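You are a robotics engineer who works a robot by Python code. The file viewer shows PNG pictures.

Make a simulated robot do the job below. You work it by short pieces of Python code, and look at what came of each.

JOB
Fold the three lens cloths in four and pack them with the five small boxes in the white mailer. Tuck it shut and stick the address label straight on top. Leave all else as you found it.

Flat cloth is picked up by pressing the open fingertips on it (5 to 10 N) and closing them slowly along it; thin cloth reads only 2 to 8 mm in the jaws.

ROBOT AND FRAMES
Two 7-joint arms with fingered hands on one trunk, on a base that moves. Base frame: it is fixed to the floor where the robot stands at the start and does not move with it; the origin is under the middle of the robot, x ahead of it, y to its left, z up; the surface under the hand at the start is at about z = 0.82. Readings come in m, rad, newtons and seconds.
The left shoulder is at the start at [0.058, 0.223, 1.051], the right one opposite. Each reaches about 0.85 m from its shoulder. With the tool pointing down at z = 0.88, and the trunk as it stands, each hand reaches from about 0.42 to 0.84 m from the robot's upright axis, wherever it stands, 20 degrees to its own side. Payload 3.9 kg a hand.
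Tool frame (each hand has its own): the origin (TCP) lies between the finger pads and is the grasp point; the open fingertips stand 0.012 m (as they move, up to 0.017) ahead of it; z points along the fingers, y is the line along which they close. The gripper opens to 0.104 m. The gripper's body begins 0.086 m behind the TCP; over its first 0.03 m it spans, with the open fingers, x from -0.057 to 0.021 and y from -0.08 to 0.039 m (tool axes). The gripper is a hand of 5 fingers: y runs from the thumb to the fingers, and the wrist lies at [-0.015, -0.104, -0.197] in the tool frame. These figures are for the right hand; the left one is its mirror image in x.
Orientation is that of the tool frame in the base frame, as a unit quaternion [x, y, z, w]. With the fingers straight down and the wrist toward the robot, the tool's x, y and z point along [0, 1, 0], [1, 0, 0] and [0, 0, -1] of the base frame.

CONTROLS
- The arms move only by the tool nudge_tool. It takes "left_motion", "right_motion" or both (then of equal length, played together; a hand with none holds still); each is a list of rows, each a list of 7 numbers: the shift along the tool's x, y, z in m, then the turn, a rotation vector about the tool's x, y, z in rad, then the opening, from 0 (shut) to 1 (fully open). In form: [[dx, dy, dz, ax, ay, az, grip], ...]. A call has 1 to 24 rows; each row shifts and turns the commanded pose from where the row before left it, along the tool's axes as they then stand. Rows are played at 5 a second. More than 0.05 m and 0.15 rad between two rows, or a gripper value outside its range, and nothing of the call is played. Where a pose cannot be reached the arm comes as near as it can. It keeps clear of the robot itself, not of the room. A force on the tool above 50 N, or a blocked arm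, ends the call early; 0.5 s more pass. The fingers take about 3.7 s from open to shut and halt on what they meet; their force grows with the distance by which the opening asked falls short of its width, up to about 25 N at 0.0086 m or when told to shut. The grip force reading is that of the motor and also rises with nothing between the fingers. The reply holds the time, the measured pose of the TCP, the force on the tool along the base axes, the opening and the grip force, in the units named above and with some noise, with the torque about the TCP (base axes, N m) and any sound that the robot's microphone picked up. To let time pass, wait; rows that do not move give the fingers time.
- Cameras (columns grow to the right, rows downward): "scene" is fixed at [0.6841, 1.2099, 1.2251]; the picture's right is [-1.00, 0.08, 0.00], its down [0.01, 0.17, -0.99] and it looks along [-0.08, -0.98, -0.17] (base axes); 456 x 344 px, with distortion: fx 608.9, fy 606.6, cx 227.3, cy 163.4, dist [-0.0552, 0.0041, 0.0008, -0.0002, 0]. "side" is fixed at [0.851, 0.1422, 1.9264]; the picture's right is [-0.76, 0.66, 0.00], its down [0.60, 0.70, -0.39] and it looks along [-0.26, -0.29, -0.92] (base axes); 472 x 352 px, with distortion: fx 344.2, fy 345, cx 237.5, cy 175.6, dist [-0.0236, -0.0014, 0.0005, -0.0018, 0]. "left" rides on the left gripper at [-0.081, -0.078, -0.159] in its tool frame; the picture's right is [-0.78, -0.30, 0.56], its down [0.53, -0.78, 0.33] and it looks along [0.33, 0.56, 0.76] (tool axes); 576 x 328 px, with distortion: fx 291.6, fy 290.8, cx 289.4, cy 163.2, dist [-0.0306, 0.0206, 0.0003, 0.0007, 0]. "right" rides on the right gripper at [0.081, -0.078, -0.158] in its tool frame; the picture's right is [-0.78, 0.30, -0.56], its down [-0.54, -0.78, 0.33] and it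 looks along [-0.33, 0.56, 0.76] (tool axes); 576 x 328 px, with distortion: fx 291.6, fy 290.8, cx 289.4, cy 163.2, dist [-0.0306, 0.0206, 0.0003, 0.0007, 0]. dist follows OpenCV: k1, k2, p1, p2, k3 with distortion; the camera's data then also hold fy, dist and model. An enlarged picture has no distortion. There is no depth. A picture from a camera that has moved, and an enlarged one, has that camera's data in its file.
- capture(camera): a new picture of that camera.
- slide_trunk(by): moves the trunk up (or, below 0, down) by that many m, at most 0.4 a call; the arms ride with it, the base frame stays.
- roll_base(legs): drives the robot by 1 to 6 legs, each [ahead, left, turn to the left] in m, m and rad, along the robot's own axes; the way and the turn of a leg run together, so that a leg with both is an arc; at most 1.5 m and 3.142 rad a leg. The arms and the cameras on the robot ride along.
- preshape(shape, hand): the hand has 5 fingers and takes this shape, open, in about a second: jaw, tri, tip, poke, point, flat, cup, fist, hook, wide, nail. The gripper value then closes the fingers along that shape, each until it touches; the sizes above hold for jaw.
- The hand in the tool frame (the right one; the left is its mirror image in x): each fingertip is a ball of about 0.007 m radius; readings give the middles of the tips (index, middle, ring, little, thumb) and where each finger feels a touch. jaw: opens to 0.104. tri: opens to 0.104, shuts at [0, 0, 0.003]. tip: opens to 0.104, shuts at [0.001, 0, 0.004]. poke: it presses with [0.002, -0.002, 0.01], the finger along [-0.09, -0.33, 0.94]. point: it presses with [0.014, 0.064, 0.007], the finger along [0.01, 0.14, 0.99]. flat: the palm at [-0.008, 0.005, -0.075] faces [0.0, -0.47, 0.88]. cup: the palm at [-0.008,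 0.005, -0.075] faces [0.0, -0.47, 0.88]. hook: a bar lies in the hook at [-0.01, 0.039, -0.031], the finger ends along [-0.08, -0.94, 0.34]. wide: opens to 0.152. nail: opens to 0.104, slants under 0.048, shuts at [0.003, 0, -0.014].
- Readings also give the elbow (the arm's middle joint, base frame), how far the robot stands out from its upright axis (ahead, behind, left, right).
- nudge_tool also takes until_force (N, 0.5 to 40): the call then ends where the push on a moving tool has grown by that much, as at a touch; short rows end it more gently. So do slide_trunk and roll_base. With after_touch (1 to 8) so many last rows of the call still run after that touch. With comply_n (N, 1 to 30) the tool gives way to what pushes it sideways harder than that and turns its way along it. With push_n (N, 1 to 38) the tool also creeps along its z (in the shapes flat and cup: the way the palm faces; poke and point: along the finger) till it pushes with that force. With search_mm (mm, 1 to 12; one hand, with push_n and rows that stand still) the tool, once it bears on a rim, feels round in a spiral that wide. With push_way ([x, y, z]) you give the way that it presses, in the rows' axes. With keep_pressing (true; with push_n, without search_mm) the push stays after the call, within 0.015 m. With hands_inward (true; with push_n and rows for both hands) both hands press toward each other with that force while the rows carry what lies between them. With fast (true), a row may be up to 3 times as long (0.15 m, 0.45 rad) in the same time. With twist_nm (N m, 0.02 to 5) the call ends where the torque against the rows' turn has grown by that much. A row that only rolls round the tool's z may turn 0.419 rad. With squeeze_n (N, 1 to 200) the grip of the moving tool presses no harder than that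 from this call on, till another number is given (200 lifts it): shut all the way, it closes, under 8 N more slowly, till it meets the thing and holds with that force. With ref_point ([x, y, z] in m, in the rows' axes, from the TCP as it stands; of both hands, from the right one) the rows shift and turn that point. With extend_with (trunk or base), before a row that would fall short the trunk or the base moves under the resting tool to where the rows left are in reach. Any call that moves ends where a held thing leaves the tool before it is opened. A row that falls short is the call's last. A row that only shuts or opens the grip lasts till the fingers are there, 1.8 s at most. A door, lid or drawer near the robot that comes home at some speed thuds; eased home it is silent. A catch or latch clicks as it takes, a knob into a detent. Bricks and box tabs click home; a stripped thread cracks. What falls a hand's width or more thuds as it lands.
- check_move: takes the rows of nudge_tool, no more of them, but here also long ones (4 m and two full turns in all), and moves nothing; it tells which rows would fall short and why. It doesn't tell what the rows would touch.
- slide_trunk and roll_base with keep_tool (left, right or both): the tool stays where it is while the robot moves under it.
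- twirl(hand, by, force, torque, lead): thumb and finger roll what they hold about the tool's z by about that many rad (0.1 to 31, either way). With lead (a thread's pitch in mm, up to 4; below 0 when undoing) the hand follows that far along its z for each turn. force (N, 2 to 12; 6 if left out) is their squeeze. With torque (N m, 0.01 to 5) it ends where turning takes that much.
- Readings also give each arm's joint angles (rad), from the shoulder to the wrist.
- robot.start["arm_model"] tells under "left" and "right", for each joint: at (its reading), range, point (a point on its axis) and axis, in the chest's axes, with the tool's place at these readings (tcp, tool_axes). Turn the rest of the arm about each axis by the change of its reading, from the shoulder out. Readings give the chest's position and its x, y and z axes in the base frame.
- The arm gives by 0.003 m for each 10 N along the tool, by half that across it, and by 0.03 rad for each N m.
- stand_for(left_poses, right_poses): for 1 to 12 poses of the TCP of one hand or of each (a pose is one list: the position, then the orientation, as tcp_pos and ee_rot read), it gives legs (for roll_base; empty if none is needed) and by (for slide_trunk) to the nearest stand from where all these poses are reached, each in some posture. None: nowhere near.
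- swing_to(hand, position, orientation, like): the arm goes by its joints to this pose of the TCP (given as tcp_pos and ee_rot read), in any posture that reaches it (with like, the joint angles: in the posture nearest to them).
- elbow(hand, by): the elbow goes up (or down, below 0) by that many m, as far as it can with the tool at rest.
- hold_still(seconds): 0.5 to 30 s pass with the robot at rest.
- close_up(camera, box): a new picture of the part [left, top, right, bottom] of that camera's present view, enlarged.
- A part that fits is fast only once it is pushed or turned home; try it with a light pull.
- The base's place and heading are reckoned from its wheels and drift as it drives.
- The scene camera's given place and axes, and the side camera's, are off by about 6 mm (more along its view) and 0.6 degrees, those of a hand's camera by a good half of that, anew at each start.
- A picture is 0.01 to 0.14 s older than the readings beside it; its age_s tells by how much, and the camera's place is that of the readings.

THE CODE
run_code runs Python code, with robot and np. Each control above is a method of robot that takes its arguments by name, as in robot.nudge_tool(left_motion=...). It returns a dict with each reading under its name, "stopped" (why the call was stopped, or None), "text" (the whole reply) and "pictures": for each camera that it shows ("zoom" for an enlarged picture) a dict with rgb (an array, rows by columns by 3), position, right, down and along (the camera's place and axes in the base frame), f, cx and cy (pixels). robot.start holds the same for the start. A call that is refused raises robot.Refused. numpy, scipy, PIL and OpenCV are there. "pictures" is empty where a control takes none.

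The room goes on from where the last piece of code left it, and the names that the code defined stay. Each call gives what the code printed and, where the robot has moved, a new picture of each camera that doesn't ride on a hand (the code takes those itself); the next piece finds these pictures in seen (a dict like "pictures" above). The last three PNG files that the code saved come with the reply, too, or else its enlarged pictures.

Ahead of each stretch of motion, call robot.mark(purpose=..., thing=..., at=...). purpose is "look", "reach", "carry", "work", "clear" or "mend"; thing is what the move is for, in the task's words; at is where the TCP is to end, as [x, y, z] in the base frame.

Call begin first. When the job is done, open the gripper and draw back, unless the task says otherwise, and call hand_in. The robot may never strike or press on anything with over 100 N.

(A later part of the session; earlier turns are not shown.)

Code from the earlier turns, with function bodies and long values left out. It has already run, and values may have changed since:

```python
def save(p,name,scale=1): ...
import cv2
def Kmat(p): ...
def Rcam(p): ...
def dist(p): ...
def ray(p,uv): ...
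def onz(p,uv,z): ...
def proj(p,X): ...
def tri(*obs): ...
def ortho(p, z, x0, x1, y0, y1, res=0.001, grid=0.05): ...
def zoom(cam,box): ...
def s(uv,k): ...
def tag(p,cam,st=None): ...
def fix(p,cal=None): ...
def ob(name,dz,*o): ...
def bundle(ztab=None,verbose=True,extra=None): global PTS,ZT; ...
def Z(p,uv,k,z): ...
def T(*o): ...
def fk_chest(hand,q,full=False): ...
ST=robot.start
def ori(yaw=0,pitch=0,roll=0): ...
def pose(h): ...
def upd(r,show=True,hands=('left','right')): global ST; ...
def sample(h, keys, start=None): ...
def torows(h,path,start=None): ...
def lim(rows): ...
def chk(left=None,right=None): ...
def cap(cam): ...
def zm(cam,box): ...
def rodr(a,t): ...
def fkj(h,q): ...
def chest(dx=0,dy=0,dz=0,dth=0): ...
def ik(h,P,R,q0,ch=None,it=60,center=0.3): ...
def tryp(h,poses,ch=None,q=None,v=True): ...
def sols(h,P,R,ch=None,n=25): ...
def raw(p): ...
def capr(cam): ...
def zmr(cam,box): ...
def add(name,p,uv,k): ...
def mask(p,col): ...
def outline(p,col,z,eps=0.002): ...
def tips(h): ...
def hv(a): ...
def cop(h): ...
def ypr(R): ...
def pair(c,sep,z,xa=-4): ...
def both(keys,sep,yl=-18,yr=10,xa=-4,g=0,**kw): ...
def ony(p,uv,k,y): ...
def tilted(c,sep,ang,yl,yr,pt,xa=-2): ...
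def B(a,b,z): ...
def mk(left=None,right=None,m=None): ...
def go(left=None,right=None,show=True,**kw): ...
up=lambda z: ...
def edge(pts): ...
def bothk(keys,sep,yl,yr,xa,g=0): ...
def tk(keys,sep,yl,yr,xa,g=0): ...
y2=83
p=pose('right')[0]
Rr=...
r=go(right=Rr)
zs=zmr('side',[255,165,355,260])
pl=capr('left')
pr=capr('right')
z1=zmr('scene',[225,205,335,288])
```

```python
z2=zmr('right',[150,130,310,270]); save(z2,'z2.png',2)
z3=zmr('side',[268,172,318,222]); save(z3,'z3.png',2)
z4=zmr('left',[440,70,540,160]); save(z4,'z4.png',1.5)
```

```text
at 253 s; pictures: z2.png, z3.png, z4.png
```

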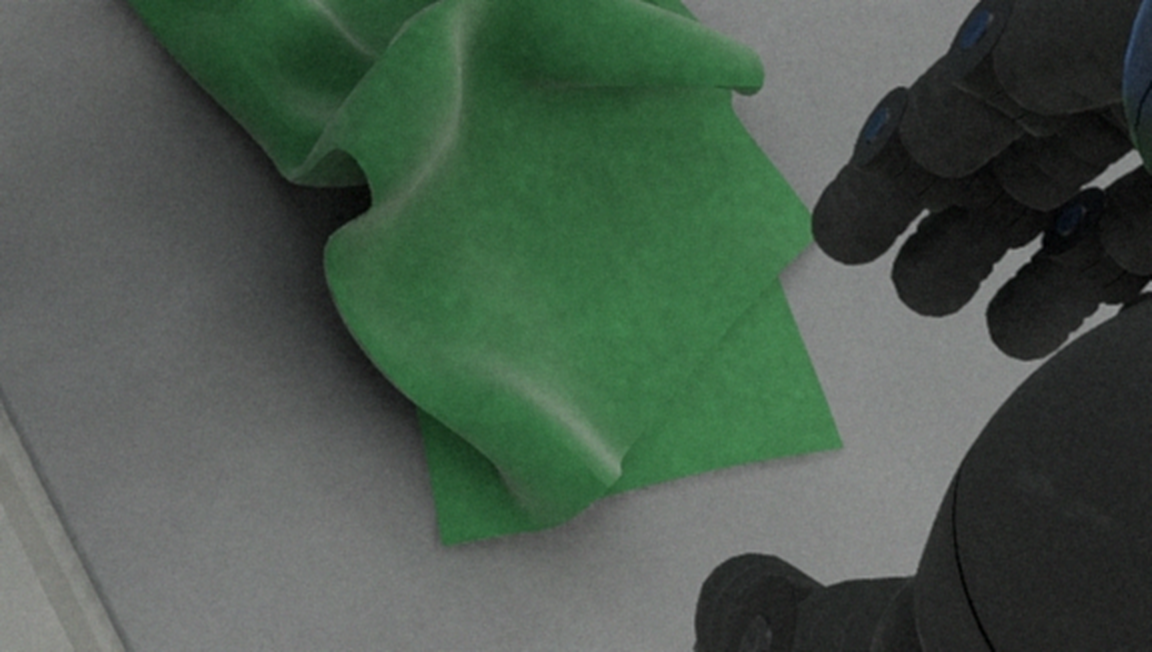

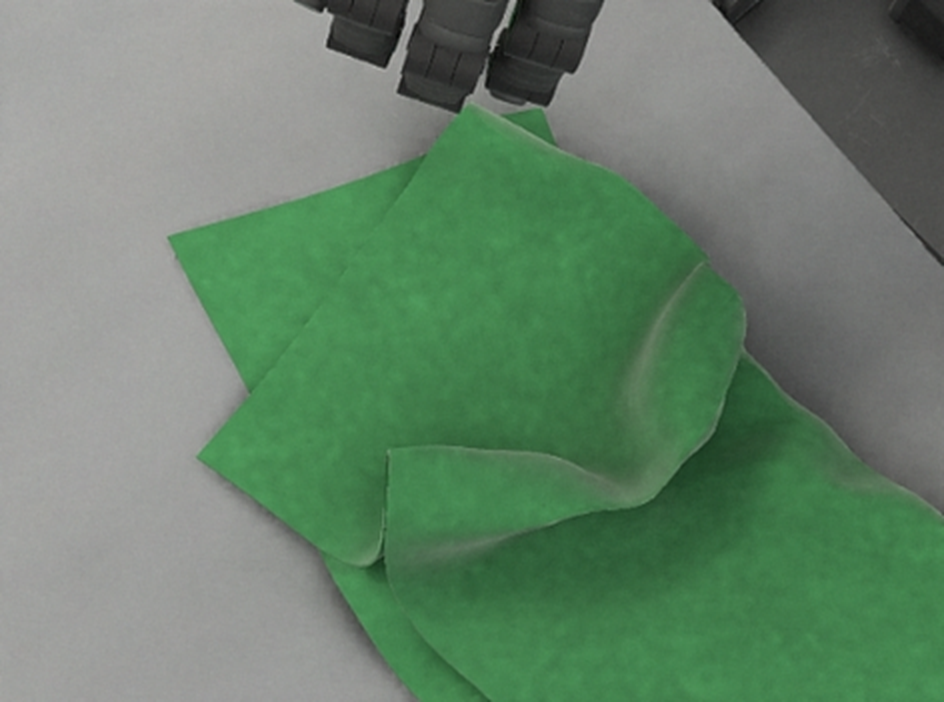

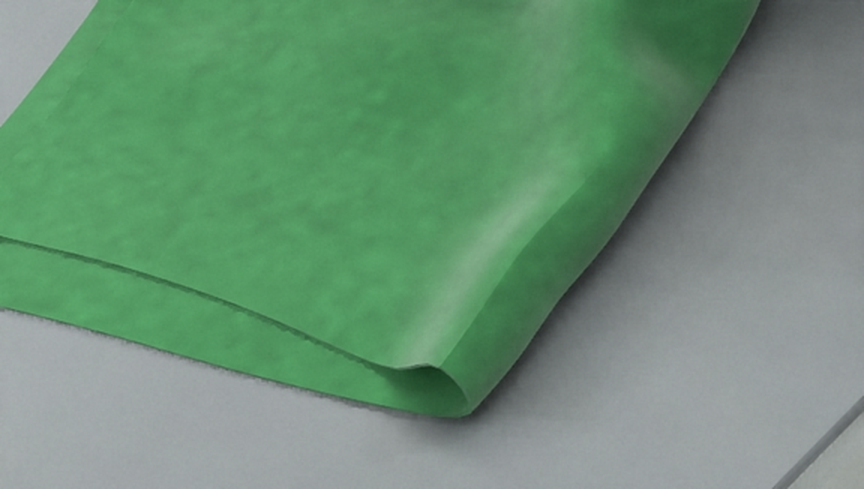

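```python
print('peak',T((z2,(618,478),2),(z3,(468,104),2)),T((z1,(575,216),2),(z3,(468,104),2)))
print('sharp',T((z2,(443,545),2),(z3,(541,109),2)))
print('low far',T((z2,(842,447),2),(z3,(167,237),2)))
print('left crease',T((z4,(438,365),1.5),(z1,(812,505),2)),'left nose',T((z4,(470,412),1.5),(z1,(832,543),2)))
print('ridge near', T((z2,(330,240),2),(z3,(745,315),2)))
for uv in [(540,140),(610,172),(700,258)]: print(Z(z3,uv,2,0.845))
```

```text
peak (array([ 0.4299, -0.0661,  0.8458]), [0.0007, 0.0007]) (array([ 0.4288, -0.0677,  0.8411]), [0.0006, 0.0006])
sharp (array([ 0.4065, -0.0584,  0.8189]), [0.0008, 0.0008])
low far (array([ 0.5   , -0.0943,  0.8187]), [0.0004, 0.0004])
left crease (array([0.413 , 0.1285, 0.8305]), [0.0006, 0.0006]) left nose (array([0.4082, 0.1302, 0.8216]), [0.0002, 0.0002])
ridge near (array([0.4133, 0.008 , 0.8303]), [0.0055, 0.0055])
[ 0.423  -0.0489  0.845 ]
[ 0.416 -0.032  0.845]
[ 0.4152 -0.0023  0.845 ]
at 253 s; pictures: none, as the robot has not moved
```

```python
PL=np.array([0.4185,0.104,0.8345]);PR=np.array([0.4225,-0.049,0.8375])
yl,yr=-25,26
L=[(6,PL+[-0.003,0.015,0.06],ori(yl,4),0.33),(4,PL,ori(yl,2.5),0.33)]
Rr=[(6,PR+[0,0,0.05],ori(yr,4),0.36),(4,PR,ori(yr,2.5),0.36)]
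c=chk(L,Rr)
if 'every row is in reach' in c['text']:
    robot.mark(purpose='mend',thing='green lens cloth',at=((PL+PR)/2).round(3).tolist())
    r=go(L,Rr)
    z2=zmr('right',[200,150,380,290]);z4=zmr('left',[200,150,380,290]); save(np.hstack([z4['rgb'],z2['rgb']]),'zz.png',1.6)
    z1=zmr('scene',[255,215,345,283]); save(z1,'z1.png',2)
    print(tips('left'),tips('right'),ST['left_joint angles'],ST['right_joint angles'])
```

```text
rows left 10 max step 0.043 turn 0.023
  rows right 10 max step 0.015 turn 0.014
every row is in reach
left fingertips at the last pose, as now bent (base frame): [[0.437, 0.088, 0.831], [0.444, 0.103, 0.831], [0.451, 0.119, 0.835], [0.459, 0.132, 0.847], [0.393, 0.115, 0.83]]
right fingertips at the last pose, as now bent (base frame): [[0.447, -0.03, 0.834], [0.456, -0.045, 0.834], [0.463, -0.06, 0.838], [0.47, -0.072, 0.85], [0.395, -0.062, 0.832]]
t 255.5 stopped: None
  > left_touch: [-, -, -, -, [-0.0029, -0.0276, 0.0119]]
  > left joints allow a turn about the tool's z of: [3.665, -1.745]
  > right joints allow a turn about the tool's z of: [2.269, -6.283]
   left [0.4174 0.1042 0.8342] F [0.1, 0.1, 1.3] w 0.0347 gf 0.0
   right [ 0.4233 -0.0497  0.8368] F [0.0, -0.1, 0.0] w 0.0374 gf 0.1
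[[0.4359 0.0881 0.8306]
 [0.4449 0.1041 0.8315]
 [0.4518 0.1189 0.8352]
 [0.4595 0.1322 0.8479]
 [0.3954 0.1156 0.8304]] [[ 0.4435 -0.0332  0.8344]
 [ 0.4521 -0.0486  0.8336]
 [ 0.4589 -0.0634  0.8381]
 [ 0.4671 -0.0752  0.8498]
 [ 0.3997 -0.0609  0.8326]] [0.365, 0.585, -0.819, 1.953, 0.349, -1.126, 0.503] [1.459, 0.476, -2.199, 1.892, 0.33, -0.843, 1.672]
at 255 s; pictures: scene, side, zz.png, z1.png
```

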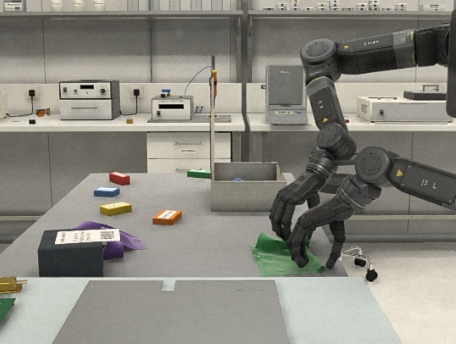

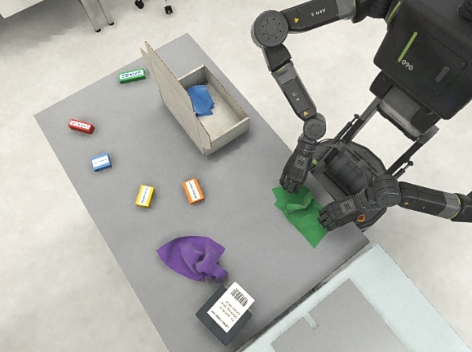

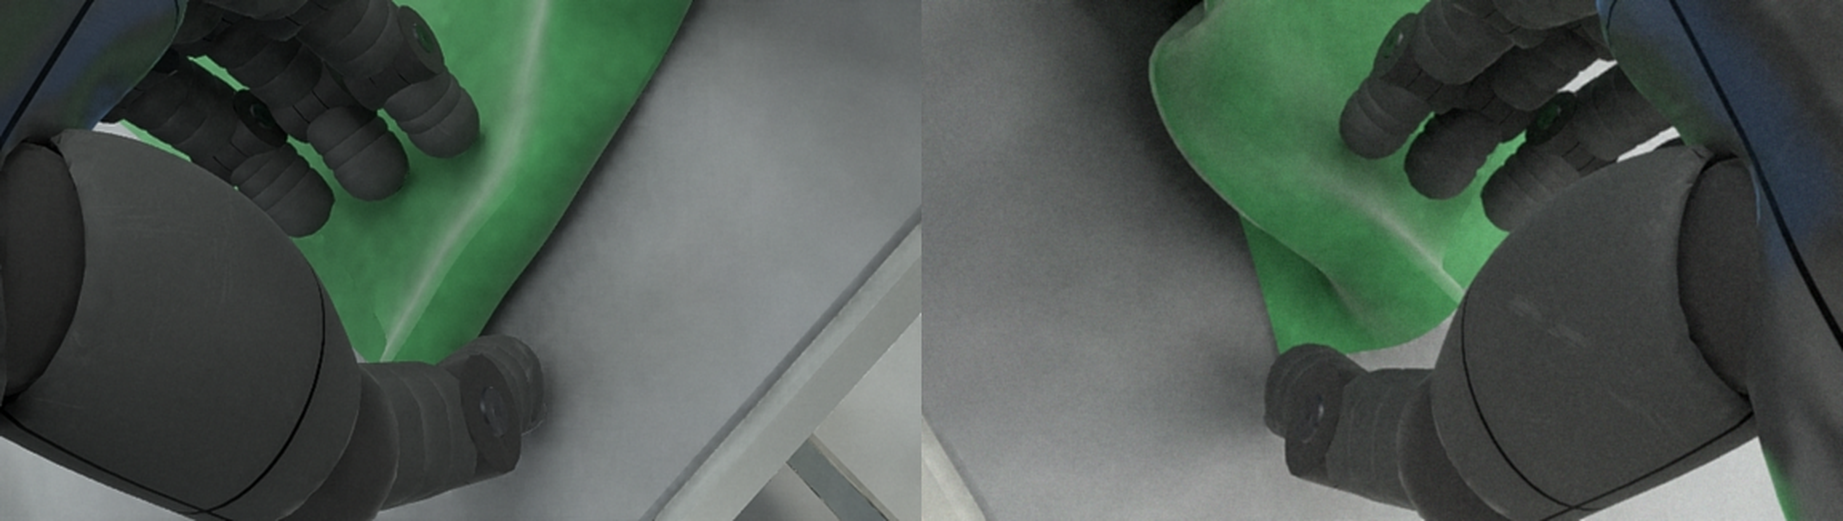

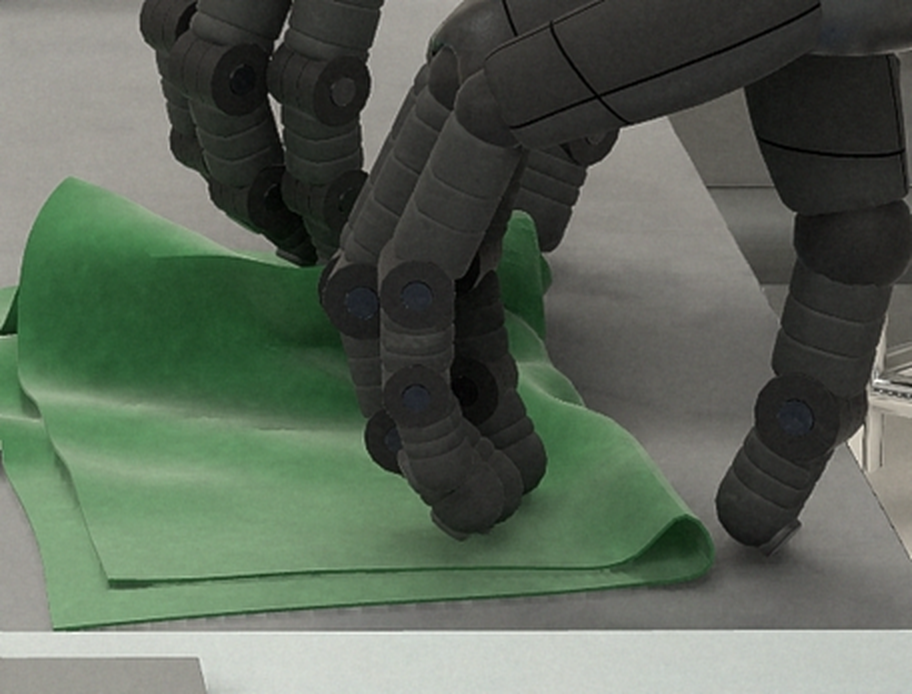

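```python
r=go(left=[(7,PL+[0,0,-0.002],ori(yl,3),0.0),(2,None,None,0)],right=[(7,PR+[0.001,0.002,0.0005],ori(yr,3),0.0),(2,None,None,0)])
z2=zmr('right',[200,150,380,290]);z4=zmr('left',[200,150,380,290]); save(np.hstack([z4['rgb'],z2['rgb']]),'zz.png',1.6)
z1=zmr('scene',[255,215,345,283]); save(z1,'z1.png',2)
print(ST['left_fingertips'],ST['right_fingertips'])
```

```text
t 257.8 stopped: None
  > left joints allow a turn about the tool's z of: [3.665, -1.745]
  > right joints allow a turn about the tool's z of: [2.269, -6.283]
   left [0.419  0.104  0.8328] F [-0.4, -0.6, 2.0] w 0.0062 gf 14.1
   right [ 0.4227 -0.0471  0.8381] F [-0.1, -0.2, 0.1] w 0.0 gf 17.8
[[-0.0058, 0.0087, 0.0027], [0.0111, 0.0086, 0.0024], [0.0282, 0.0044, 0.0003], [0.0427, 0.0077, -0.0121], [0.0, -0.005, 0.0005]] [[0.0067, 0.0035, 0.0042], [-0.011, 0.0035, 0.0045], [-0.0283, 0.0005, 0.0013], [-0.0436, 0.0026, -0.012], [-0.001, -0.0107, 0.0037]]
at 258 s; pictures: scene, side, zz.png, z1.png
```

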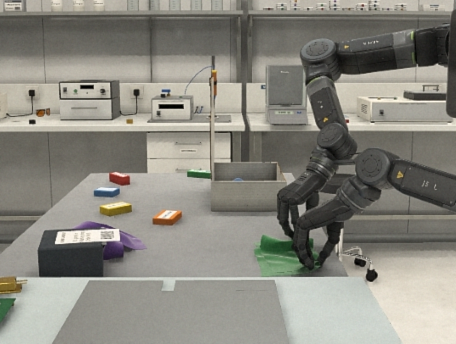

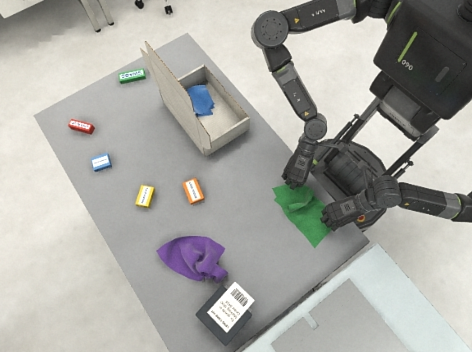

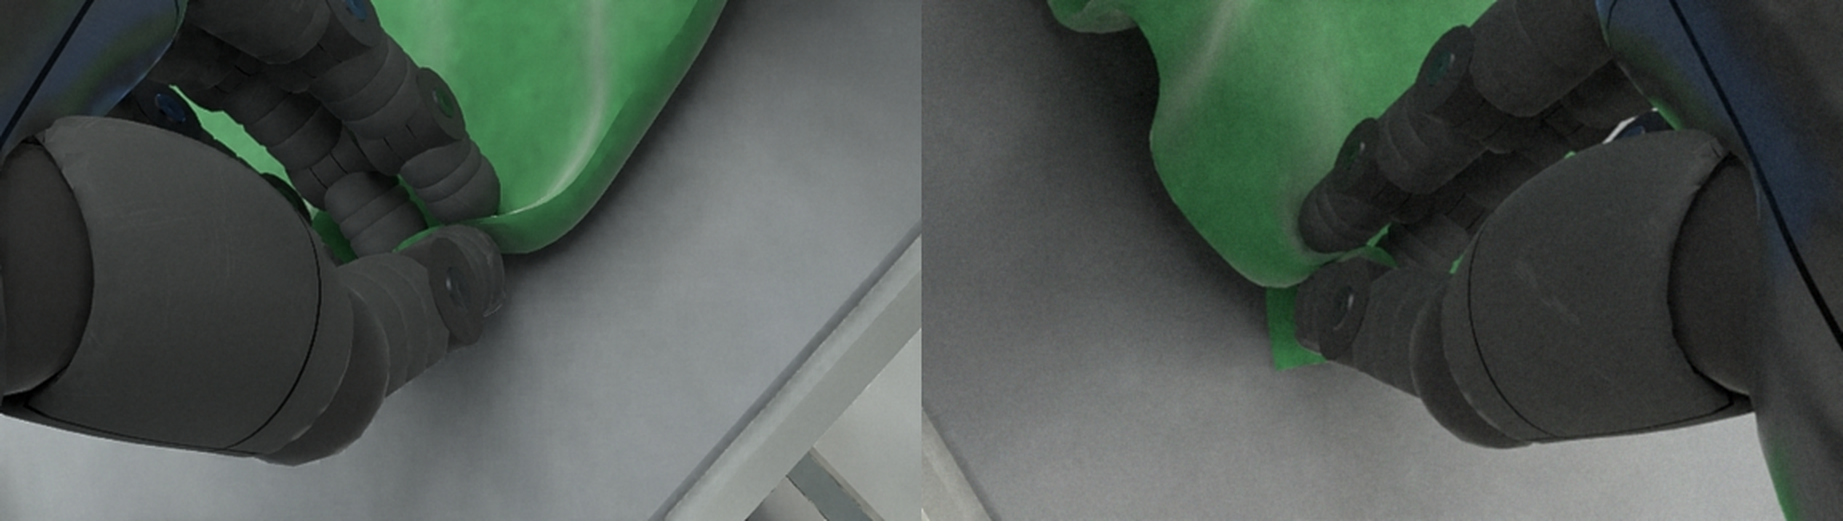

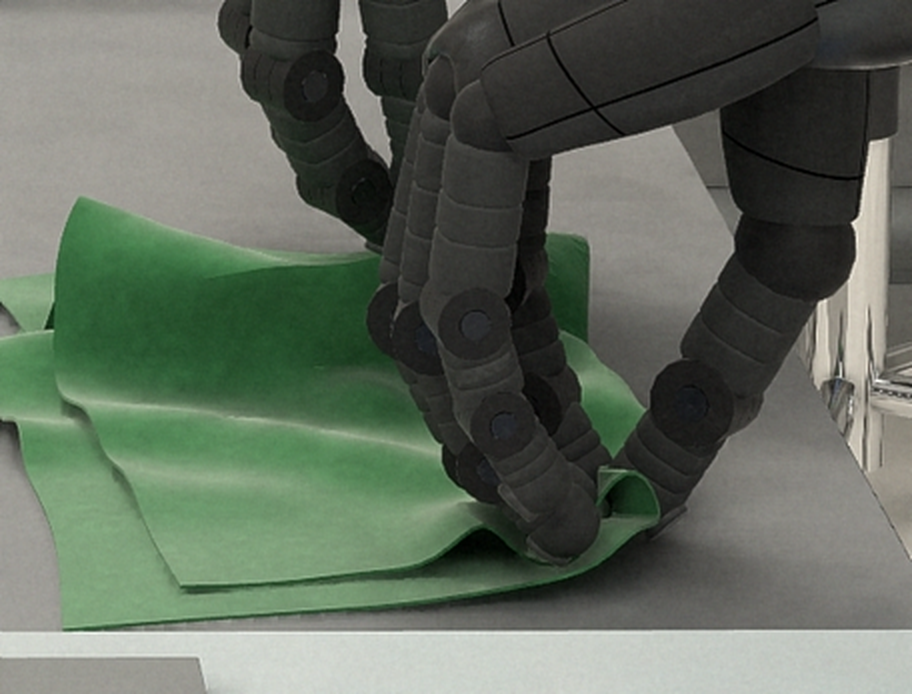

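```python
L,Rr=tk([(3,(0.43,0.028),0.868,0.868,8)],0.165,-24,24,-3)
L2,R2=tk([(4,(0.475,0.024),0.925,0.925,20)],0.195,-22,22,-5)
r=go(L+L2,Rr+R2)
pl=capr('left');pr=capr('right')
save(np.vstack([pl['rgb'],pr['rgb']]),'h.png',1.6)
z1=zmr('scene',[215,190,335,280]); save(z1,'z1.png',2)
zs=zmr('side',[245,165,345,260]); save(zs,'z2.png',2)
```

```text
t 260.0 stopped: None
  > left joints allow a turn about the tool's z of: [4.014, -1.571]
  > right joints allow a turn about the tool's z of: [1.92, -5.76]
   left [0.4835 0.1211 0.9252] F [-0.5, -1.1, -0.1] w 0.0052 gf 14.1
   right [ 0.4667 -0.0725  0.9249] F [-0.4, 0.9, 0.1] w 0.0 gf 17.6
at 260 s; pictures: scene, side, h.png, z1.png, z2.png
```

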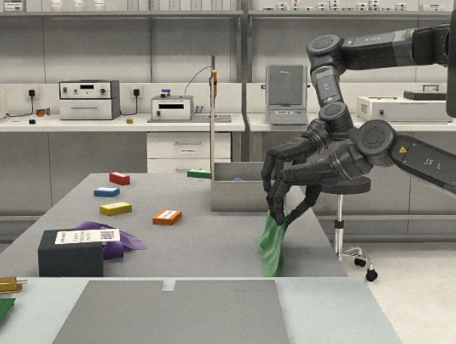

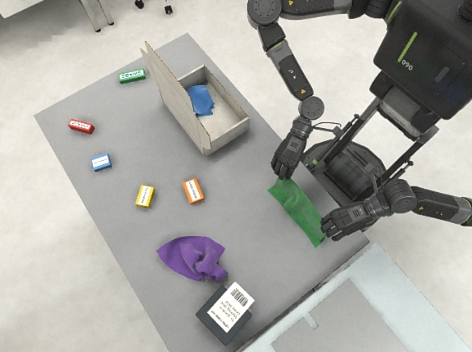

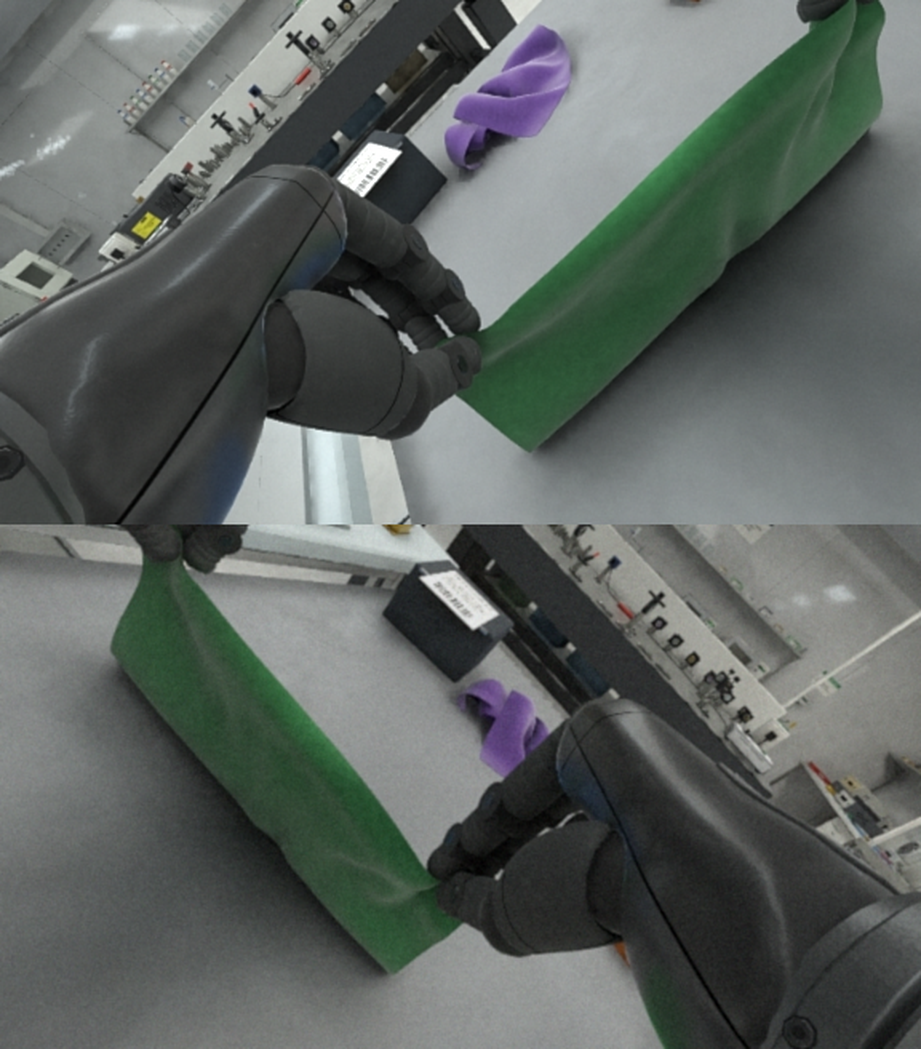

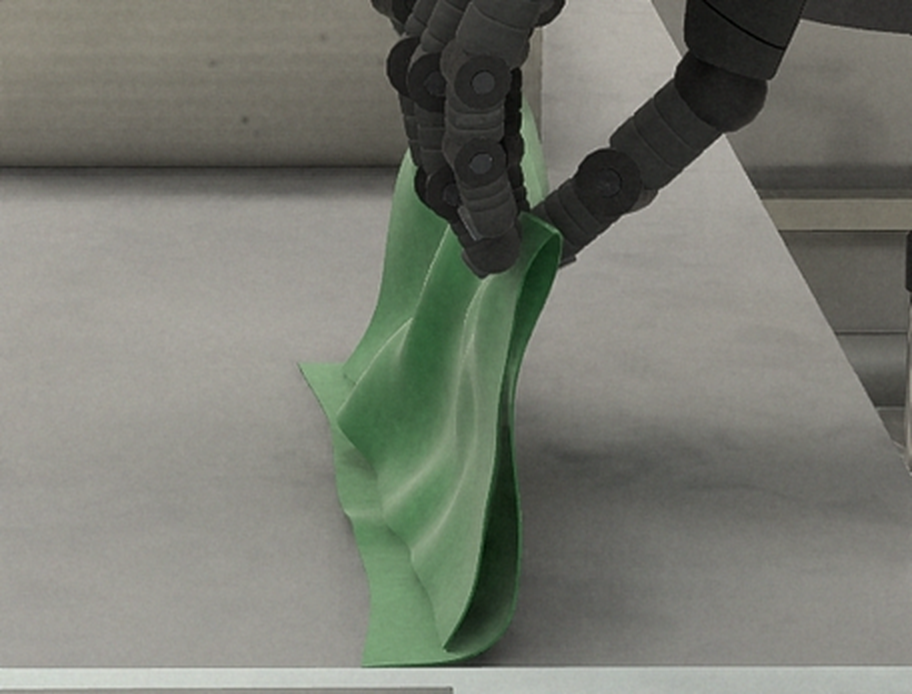

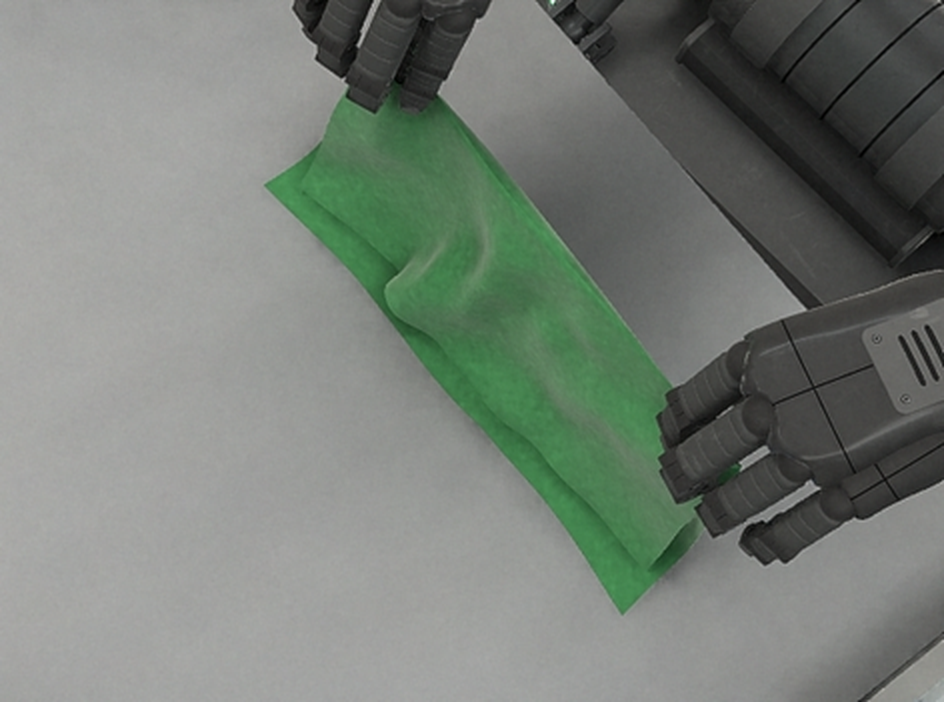

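```python
L,Rr=tk([(3,(0.485,0.023),0.944,0.942,33)],0.196,-22,22,-5)
r=go(L,Rr)
z1=zmr('scene',[215,190,335,280]); save(z1,'z1.png',2)
zs=zmr('side',[245,165,345,260]); save(zs,'z2.png',2)
```

```text
t 262.3 stopped: None
  > left joints allow a turn about the tool's z of: [0.873, -1.222]
  > right joints allow a turn about the tool's z of: [1.92, -5.585]
   left [0.4916 0.1201 0.9437] F [-0.6, -1.1, -0.4] w 0.0038 gf 14.2
   right [ 0.4764 -0.0747  0.9426] F [-0.6, 1.0, 0.5] w 0.0 gf 18.3
   off target left [-0.0019 -0.0005 -0.0003] 0.006
at 262 s; pictures: scene, side, z1.png, z2.png
```

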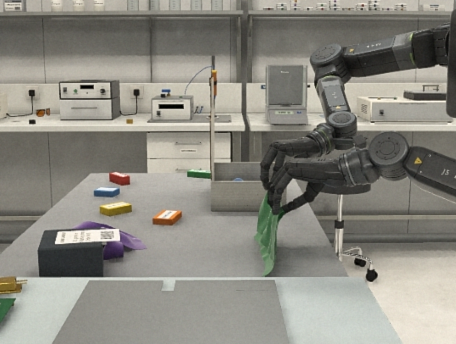

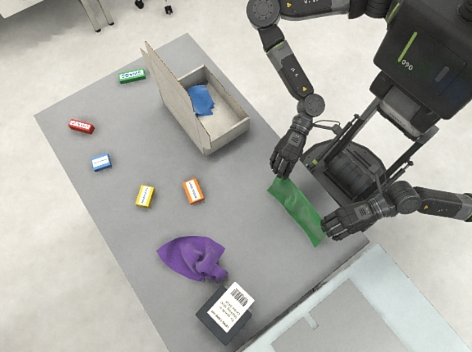

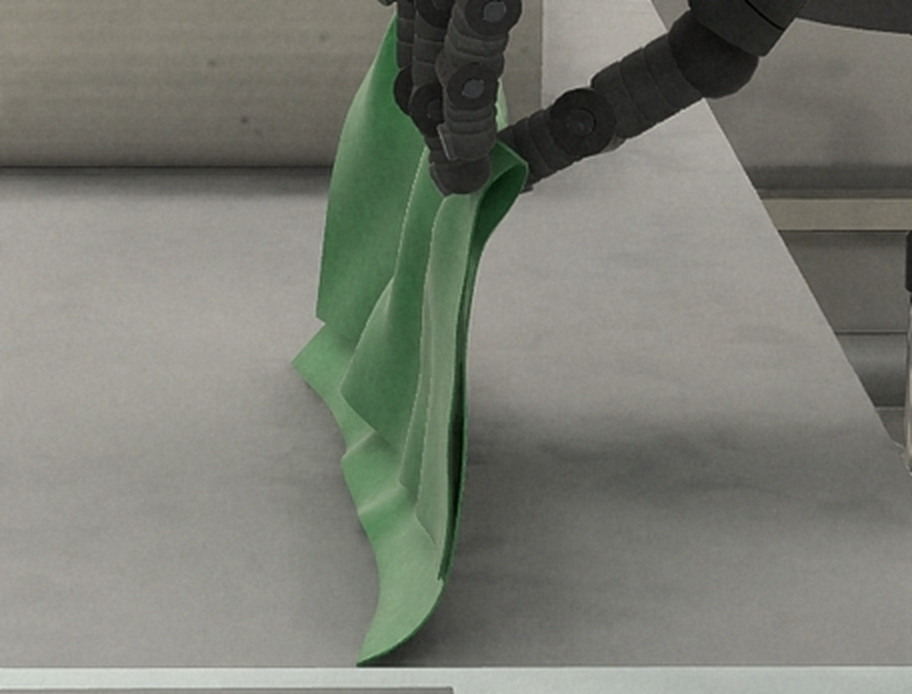

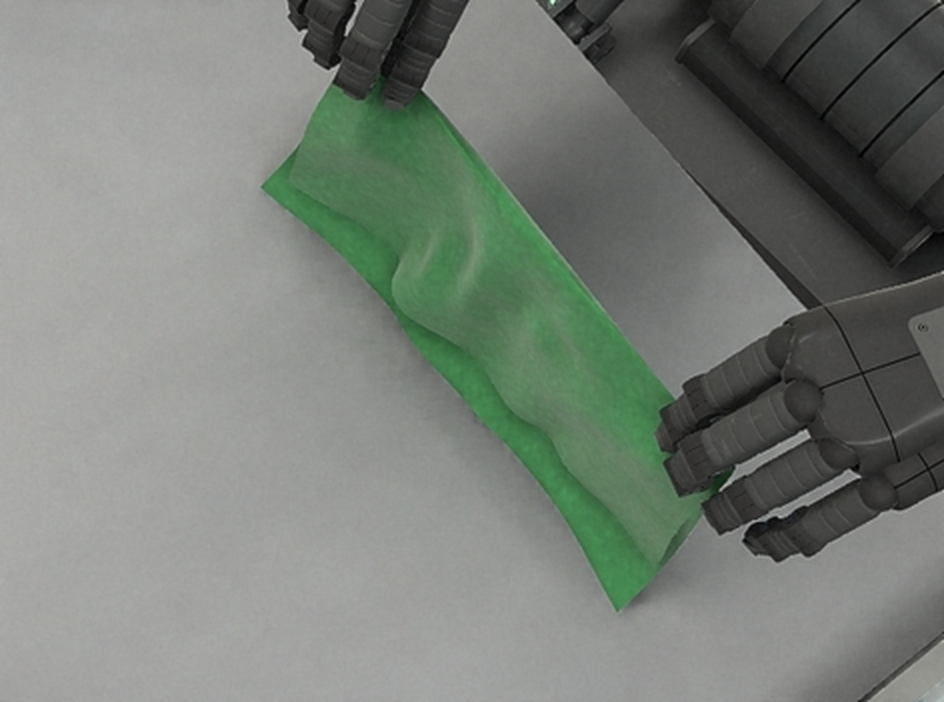

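```python
L,Rr=tk([(3,(0.445,0.026),0.912,0.912,33),(3,(0.412,0.029),0.868,0.868,32),(2,(0.396,0.030),0.839,0.839,30)],0.195,-20,18,-5)
c=chk(L,Rr)
if 'every row is in reach' in c['text']:
    r=go(L,Rr)
    zs=zmr('side',[255,165,355,260]); save(ortho(fix(zs),0.824,0.34,0.64,-0.17,0.22,0.0005),'o.png')
    pl=capr('left');pr=capr('right')
    save(np.vstack([pl['rgb'],pr['rgb']]),'h.png',1.6)
    z1=zmr('scene',[235,205,345,288]); save(z1,'z1.png',2)
```

```text
rows left 8 max step 0.019 turn 0.017
  rows right 8 max step 0.019 turn 0.025
every row is in reach
left fingertips at the last pose, as now bent (base frame): [[0.412, 0.118, 0.84], [0.416, 0.135, 0.84], [0.418, 0.153, 0.841], [0.419, 0.168, 0.852], [0.402, 0.128, 0.836]]
right fingertips at the last pose, as now bent (base frame): [[0.388, -0.059, 0.837], [0.397, -0.075, 0.836], [0.397, -0.092, 0.838], [0.397, -0.108, 0.85], [0.384, -0.07, 0.833]]
t 265.2 stopped: None
  > left joints allow a turn about the tool's z of: [1.745, -0.698]
  > right joints allow a turn about the tool's z of: [2.094, -5.411]
   left [0.4055 0.1277 0.8389] F [-0.6, -0.4, -0.6] w 0.0038 gf 13.9
   right [ 0.3874 -0.066   0.8386] F [-0.7, 0.3, 0.5] w 0.0 gf 17.8
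at 265 s; pictures: scene, side, o.png, h.png, z1.png
```

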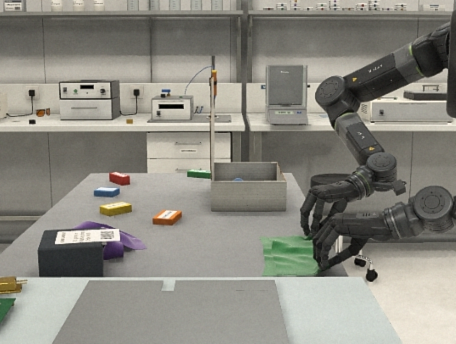

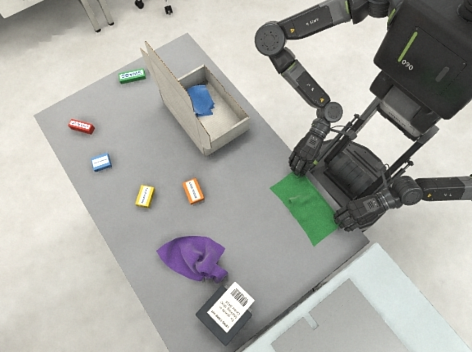

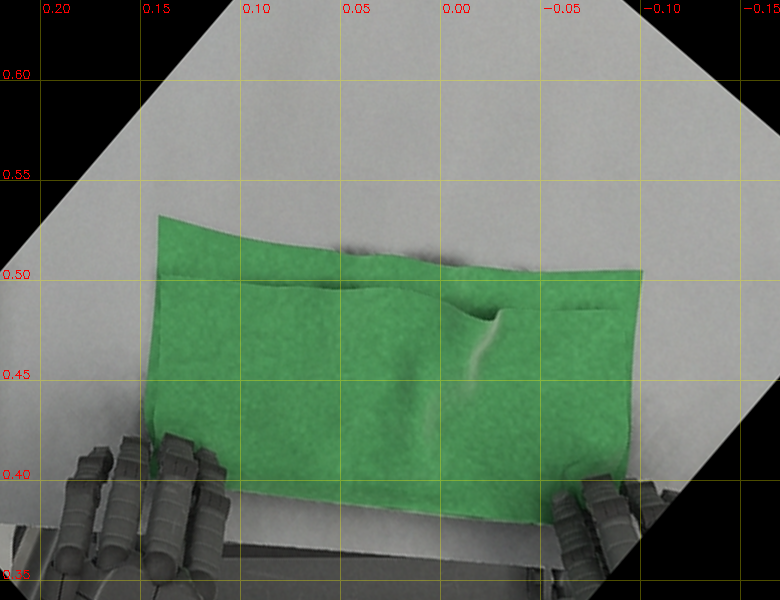

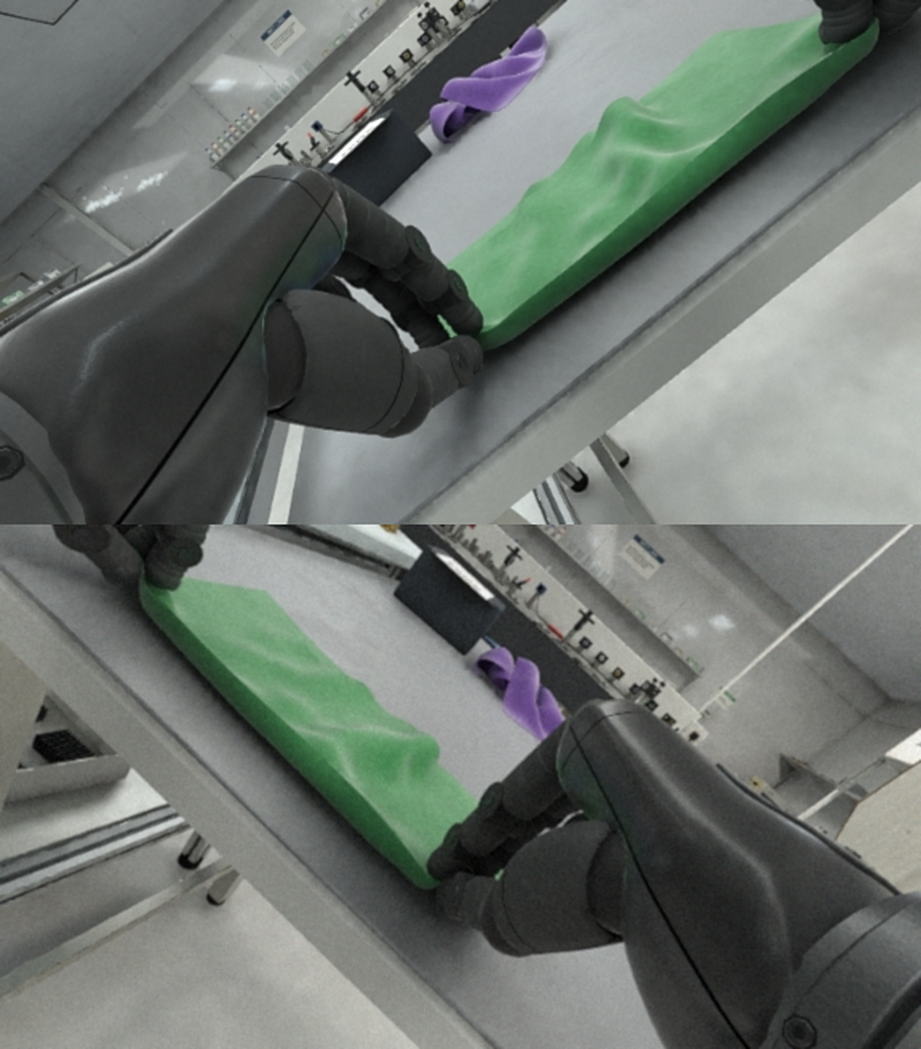

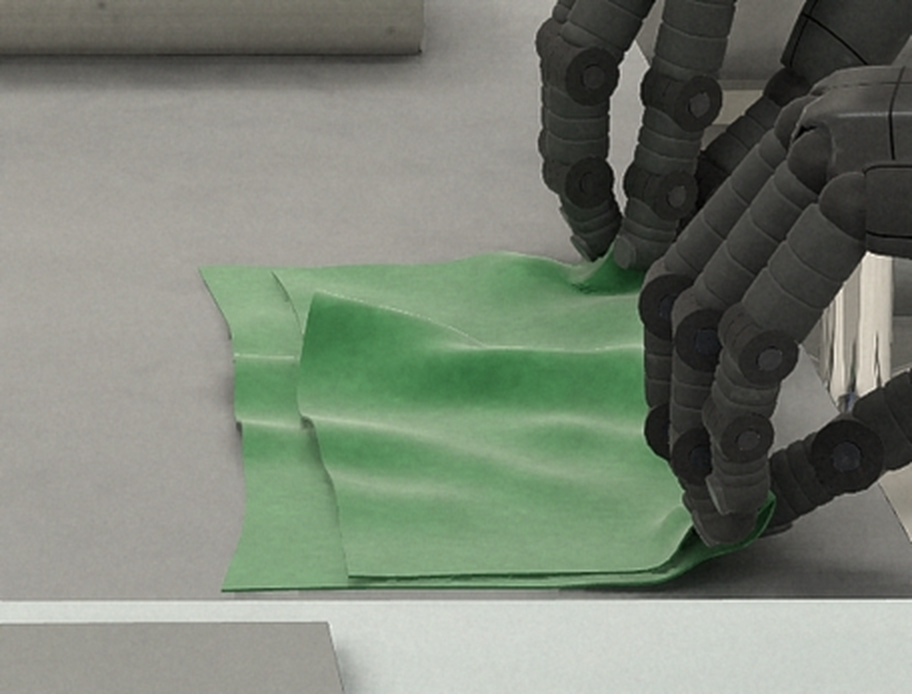

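```python
pL=pose('left')[0];pR=pose('right')[0]
robot.mark(purpose='reach',thing='green lens cloth',at=[0.443,0.02,0.8385])
L=[(3,pL+[-0.004,0,0.003],ori(-20,30),0.2),(3,pL+[-0.006,0.003,0.04],ori(-20,26),0.28),(9,np.array([0.42,0.27,0.95]),ori(-40,15),0.35)]
Rr=[(3,pR+[-0.004,0,0.003],ori(18,30),0.2),(3,pR+[-0.004,-0.003,0.04],ori(22,26),0.3),(9,np.array([0.44,0.0,0.90]),ori(78,4),0.8)]
c=chk(L,Rr)
if 'every row is in reach' in c['text']:
    r=go(L,Rr)
    zs=zmr('side',[255,165,355,260]); save(ortho(fix(zs),0.824,0.34,0.64,-0.17,0.22,0.0005),'o.png')
    pl=capr('left');pr=capr('right')
    save(np.vstack([pl['rgb'],pr['rgb']]),'h.png',1.6)
    save(ortho(fix(pr),0.824,0.34,0.64,-0.17,0.22,0.0005),'o2.png')
    print(ST['left_joint angles'],ST['right_joint angles'])
```

```text
rows left 15 max step 0.026 turn 0.044
  rows right 15 max step 0.017 turn 0.116
every row is in reach
left fingertips at the last pose, as now bent (base frame): [[0.423, 0.259, 0.948], [0.432, 0.273, 0.949], [0.441, 0.289, 0.951], [0.449, 0.301, 0.963], [0.416, 0.271, 0.948]]
right fingertips at the last pose, as now bent (base frame): [[0.435, 0.002, 0.896], [0.452, 0.002, 0.896], [0.468, -0.006, 0.899], [0.482, -0.008, 0.912], [0.442, -0.007, 0.897]]
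t 269.4 stopped: None
  > left joints allow a turn about the tool's z of: [0.0, 0.0]
  > right joints allow a turn about the tool's z of: [3.142, -6.283]
   left [0.4195 0.271  0.949 ] F [-0.2, 0.1, -0.5] w 0.0358 gf 0.0
   right [0.4406 0.0011 0.9   ] F [0.3, -0.2, -0.1] w 0.0839 gf 0.0
[0.438, 1.34, -0.775, 2.039, 1.339, -0.469, -0.134] [1.819, 0.262, -2.496, 1.634, 0.199, 0.159, 1.485]
at 269 s; pictures: scene, side, o.png, h.png, o2.png
```

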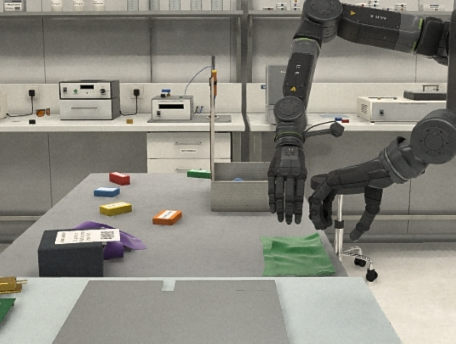

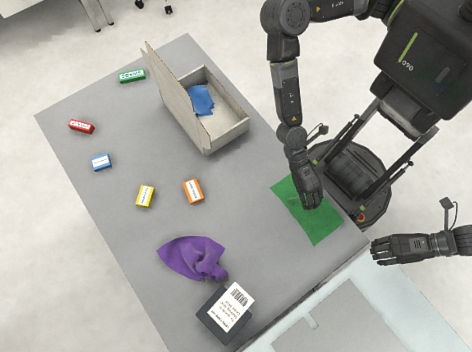

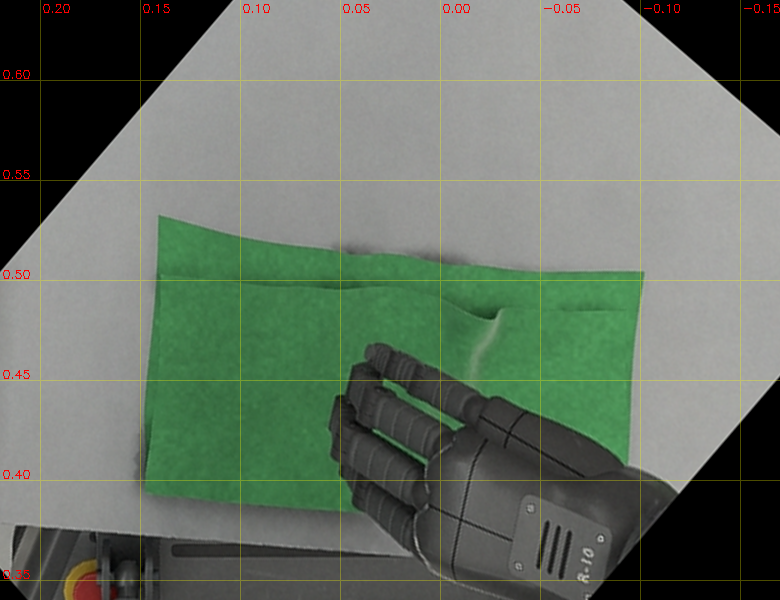

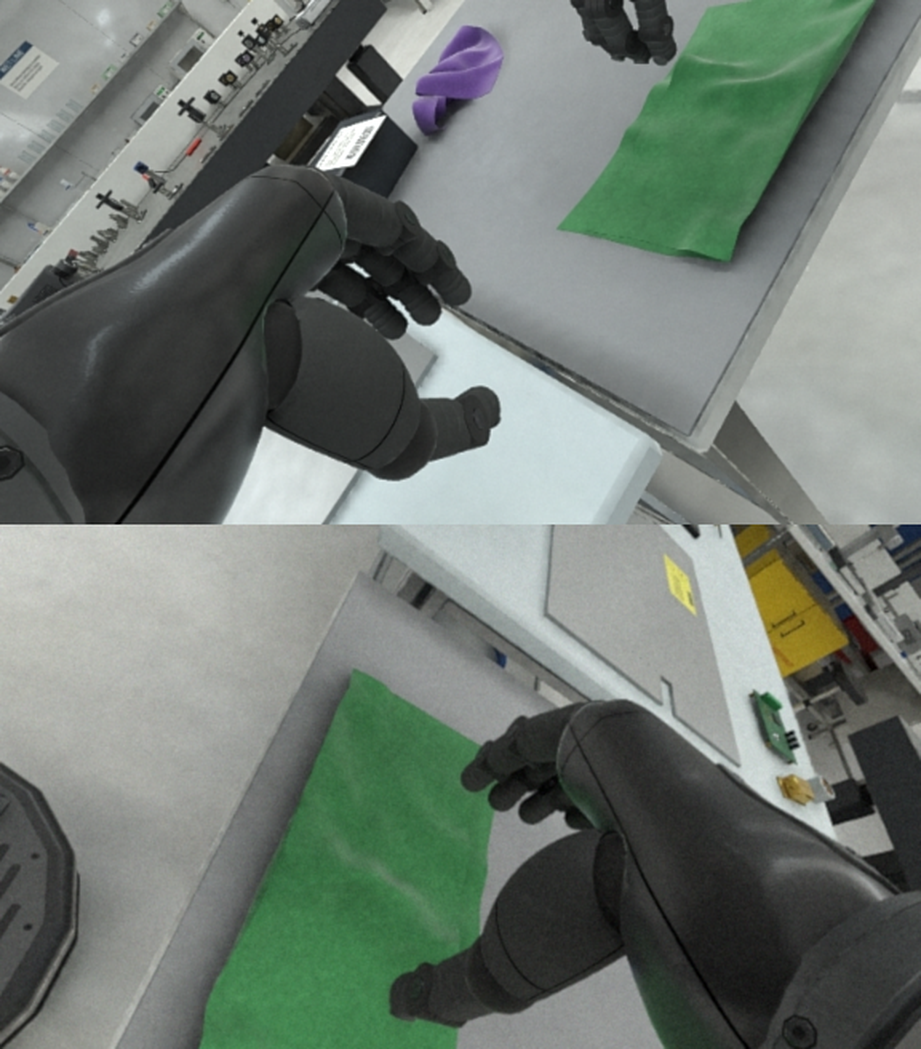

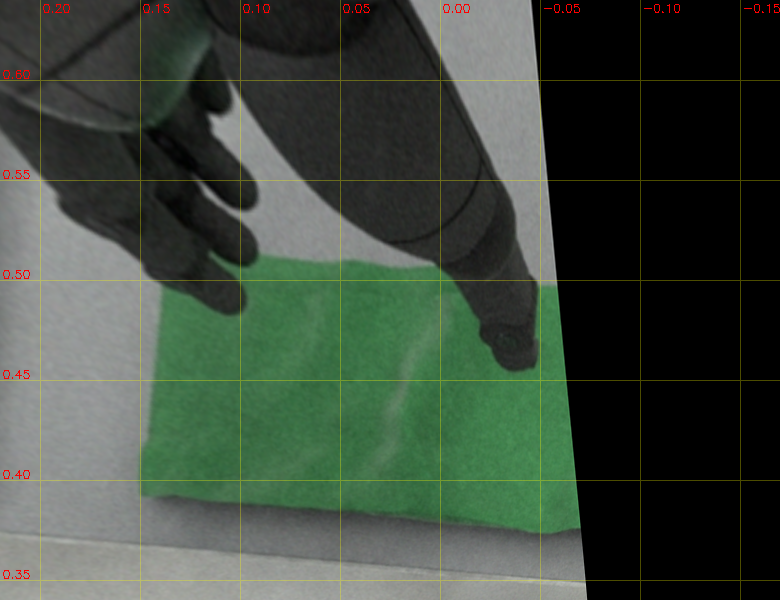

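```python
P2=np.array([0.442,0.0238,0.8385]); y2=85
r=go(right=[(2,P2+up(0.02),ori(y2,1.0),0.8),(2,P2,ori(y2,0.4),0.8)])
r=go(right=[(5,None,None,0.8)],push_n=8)
print(cop('right'),ypr(pose('right')[1]),ST['right_fingertips'])
```

```text
t 271.2 stopped: None
  > right joints allow a turn about the tool's z of: [3.491, -1.571]
   right [0.4417 0.0225 0.8387] F [0.0, -0.2, 0.1] w 0.0839 gf 0.1
t 272.5 stopped: None
  > right joints allow a turn about the tool's z of: [3.491, -1.571]
   right [0.442  0.023  0.8319] F [-0.6, -1.4, 8.2] w 0.0827 gf 0.0
   off target right [ 0.0003  0.0005 -0.0068] 0.007
[-0.0071  0.0246  0.0123] [84.84  0.59 -0.43] [[0.0059, 0.0484, 0.0041], [-0.0113, 0.0482, 0.0036], [-0.0276, 0.0491, 0.0006], [-0.0436, 0.0501, -0.0153], [0.0, -0.0501, 0.0033]]
at 273 s; pictures: scene, side
```

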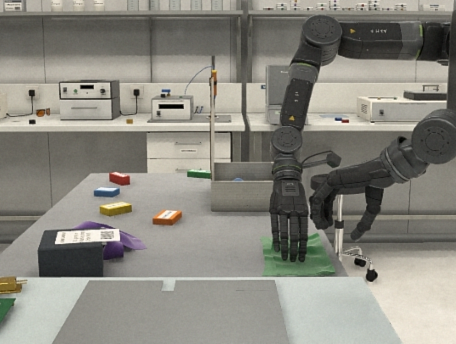

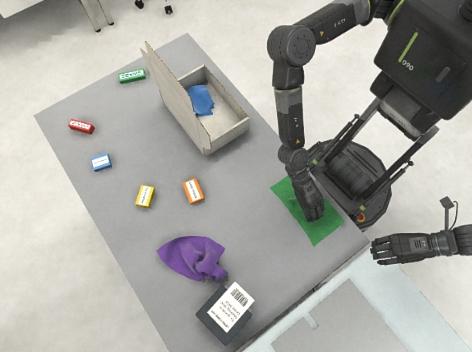

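```python
robot.mark(purpose='work',thing='green lens cloth',at=[0.442,0.023,0.832])
r=go(right=[(1,None,ori(y2,0.9),0.78),(11,None,ori(y2,1.4),0.22)],push_n=8)
print(cop('right'),ypr(pose('right')[1]),ST['right_fingertips'])
zs=zmr('side',[255,165,355,260]); save(ortho(fix(zs),0.824,0.34,0.64,-0.17,0.22,0.0005),'o.png')
z2=zmr('right',[170,140,370,300]);z4=zmr('left',[380,0,540,130]); save(np.hstack([cv2.resize(z4['rgb'],(600,488)),cv2.resize(z2['rgb'],(610,488))]),'zz.png',1.4)
z1=zmr('scene',[245,205,345,280]); save(z1,'z1.png',2)
```

```text
t 278.3 stopped: None
  > right joints allow a turn about the tool's z of: [3.665, -1.571]
   right [0.4423 0.024  0.8321] F [0.0, 0.8, 10.5] w 0.0216 gf 0.1
[ 0.0016 -0.0042  0.0119] [84.96  1.14  0.05] [[0.0059, 0.0169, 0.0047], [-0.0111, 0.0173, 0.0034], [-0.0276, 0.0178, 0.0015], [-0.043, 0.0208, -0.0119], [-0.0005, -0.0142, 0.0021]]
at 279 s; pictures: scene, side, o.png, zz.png, z1.png
```

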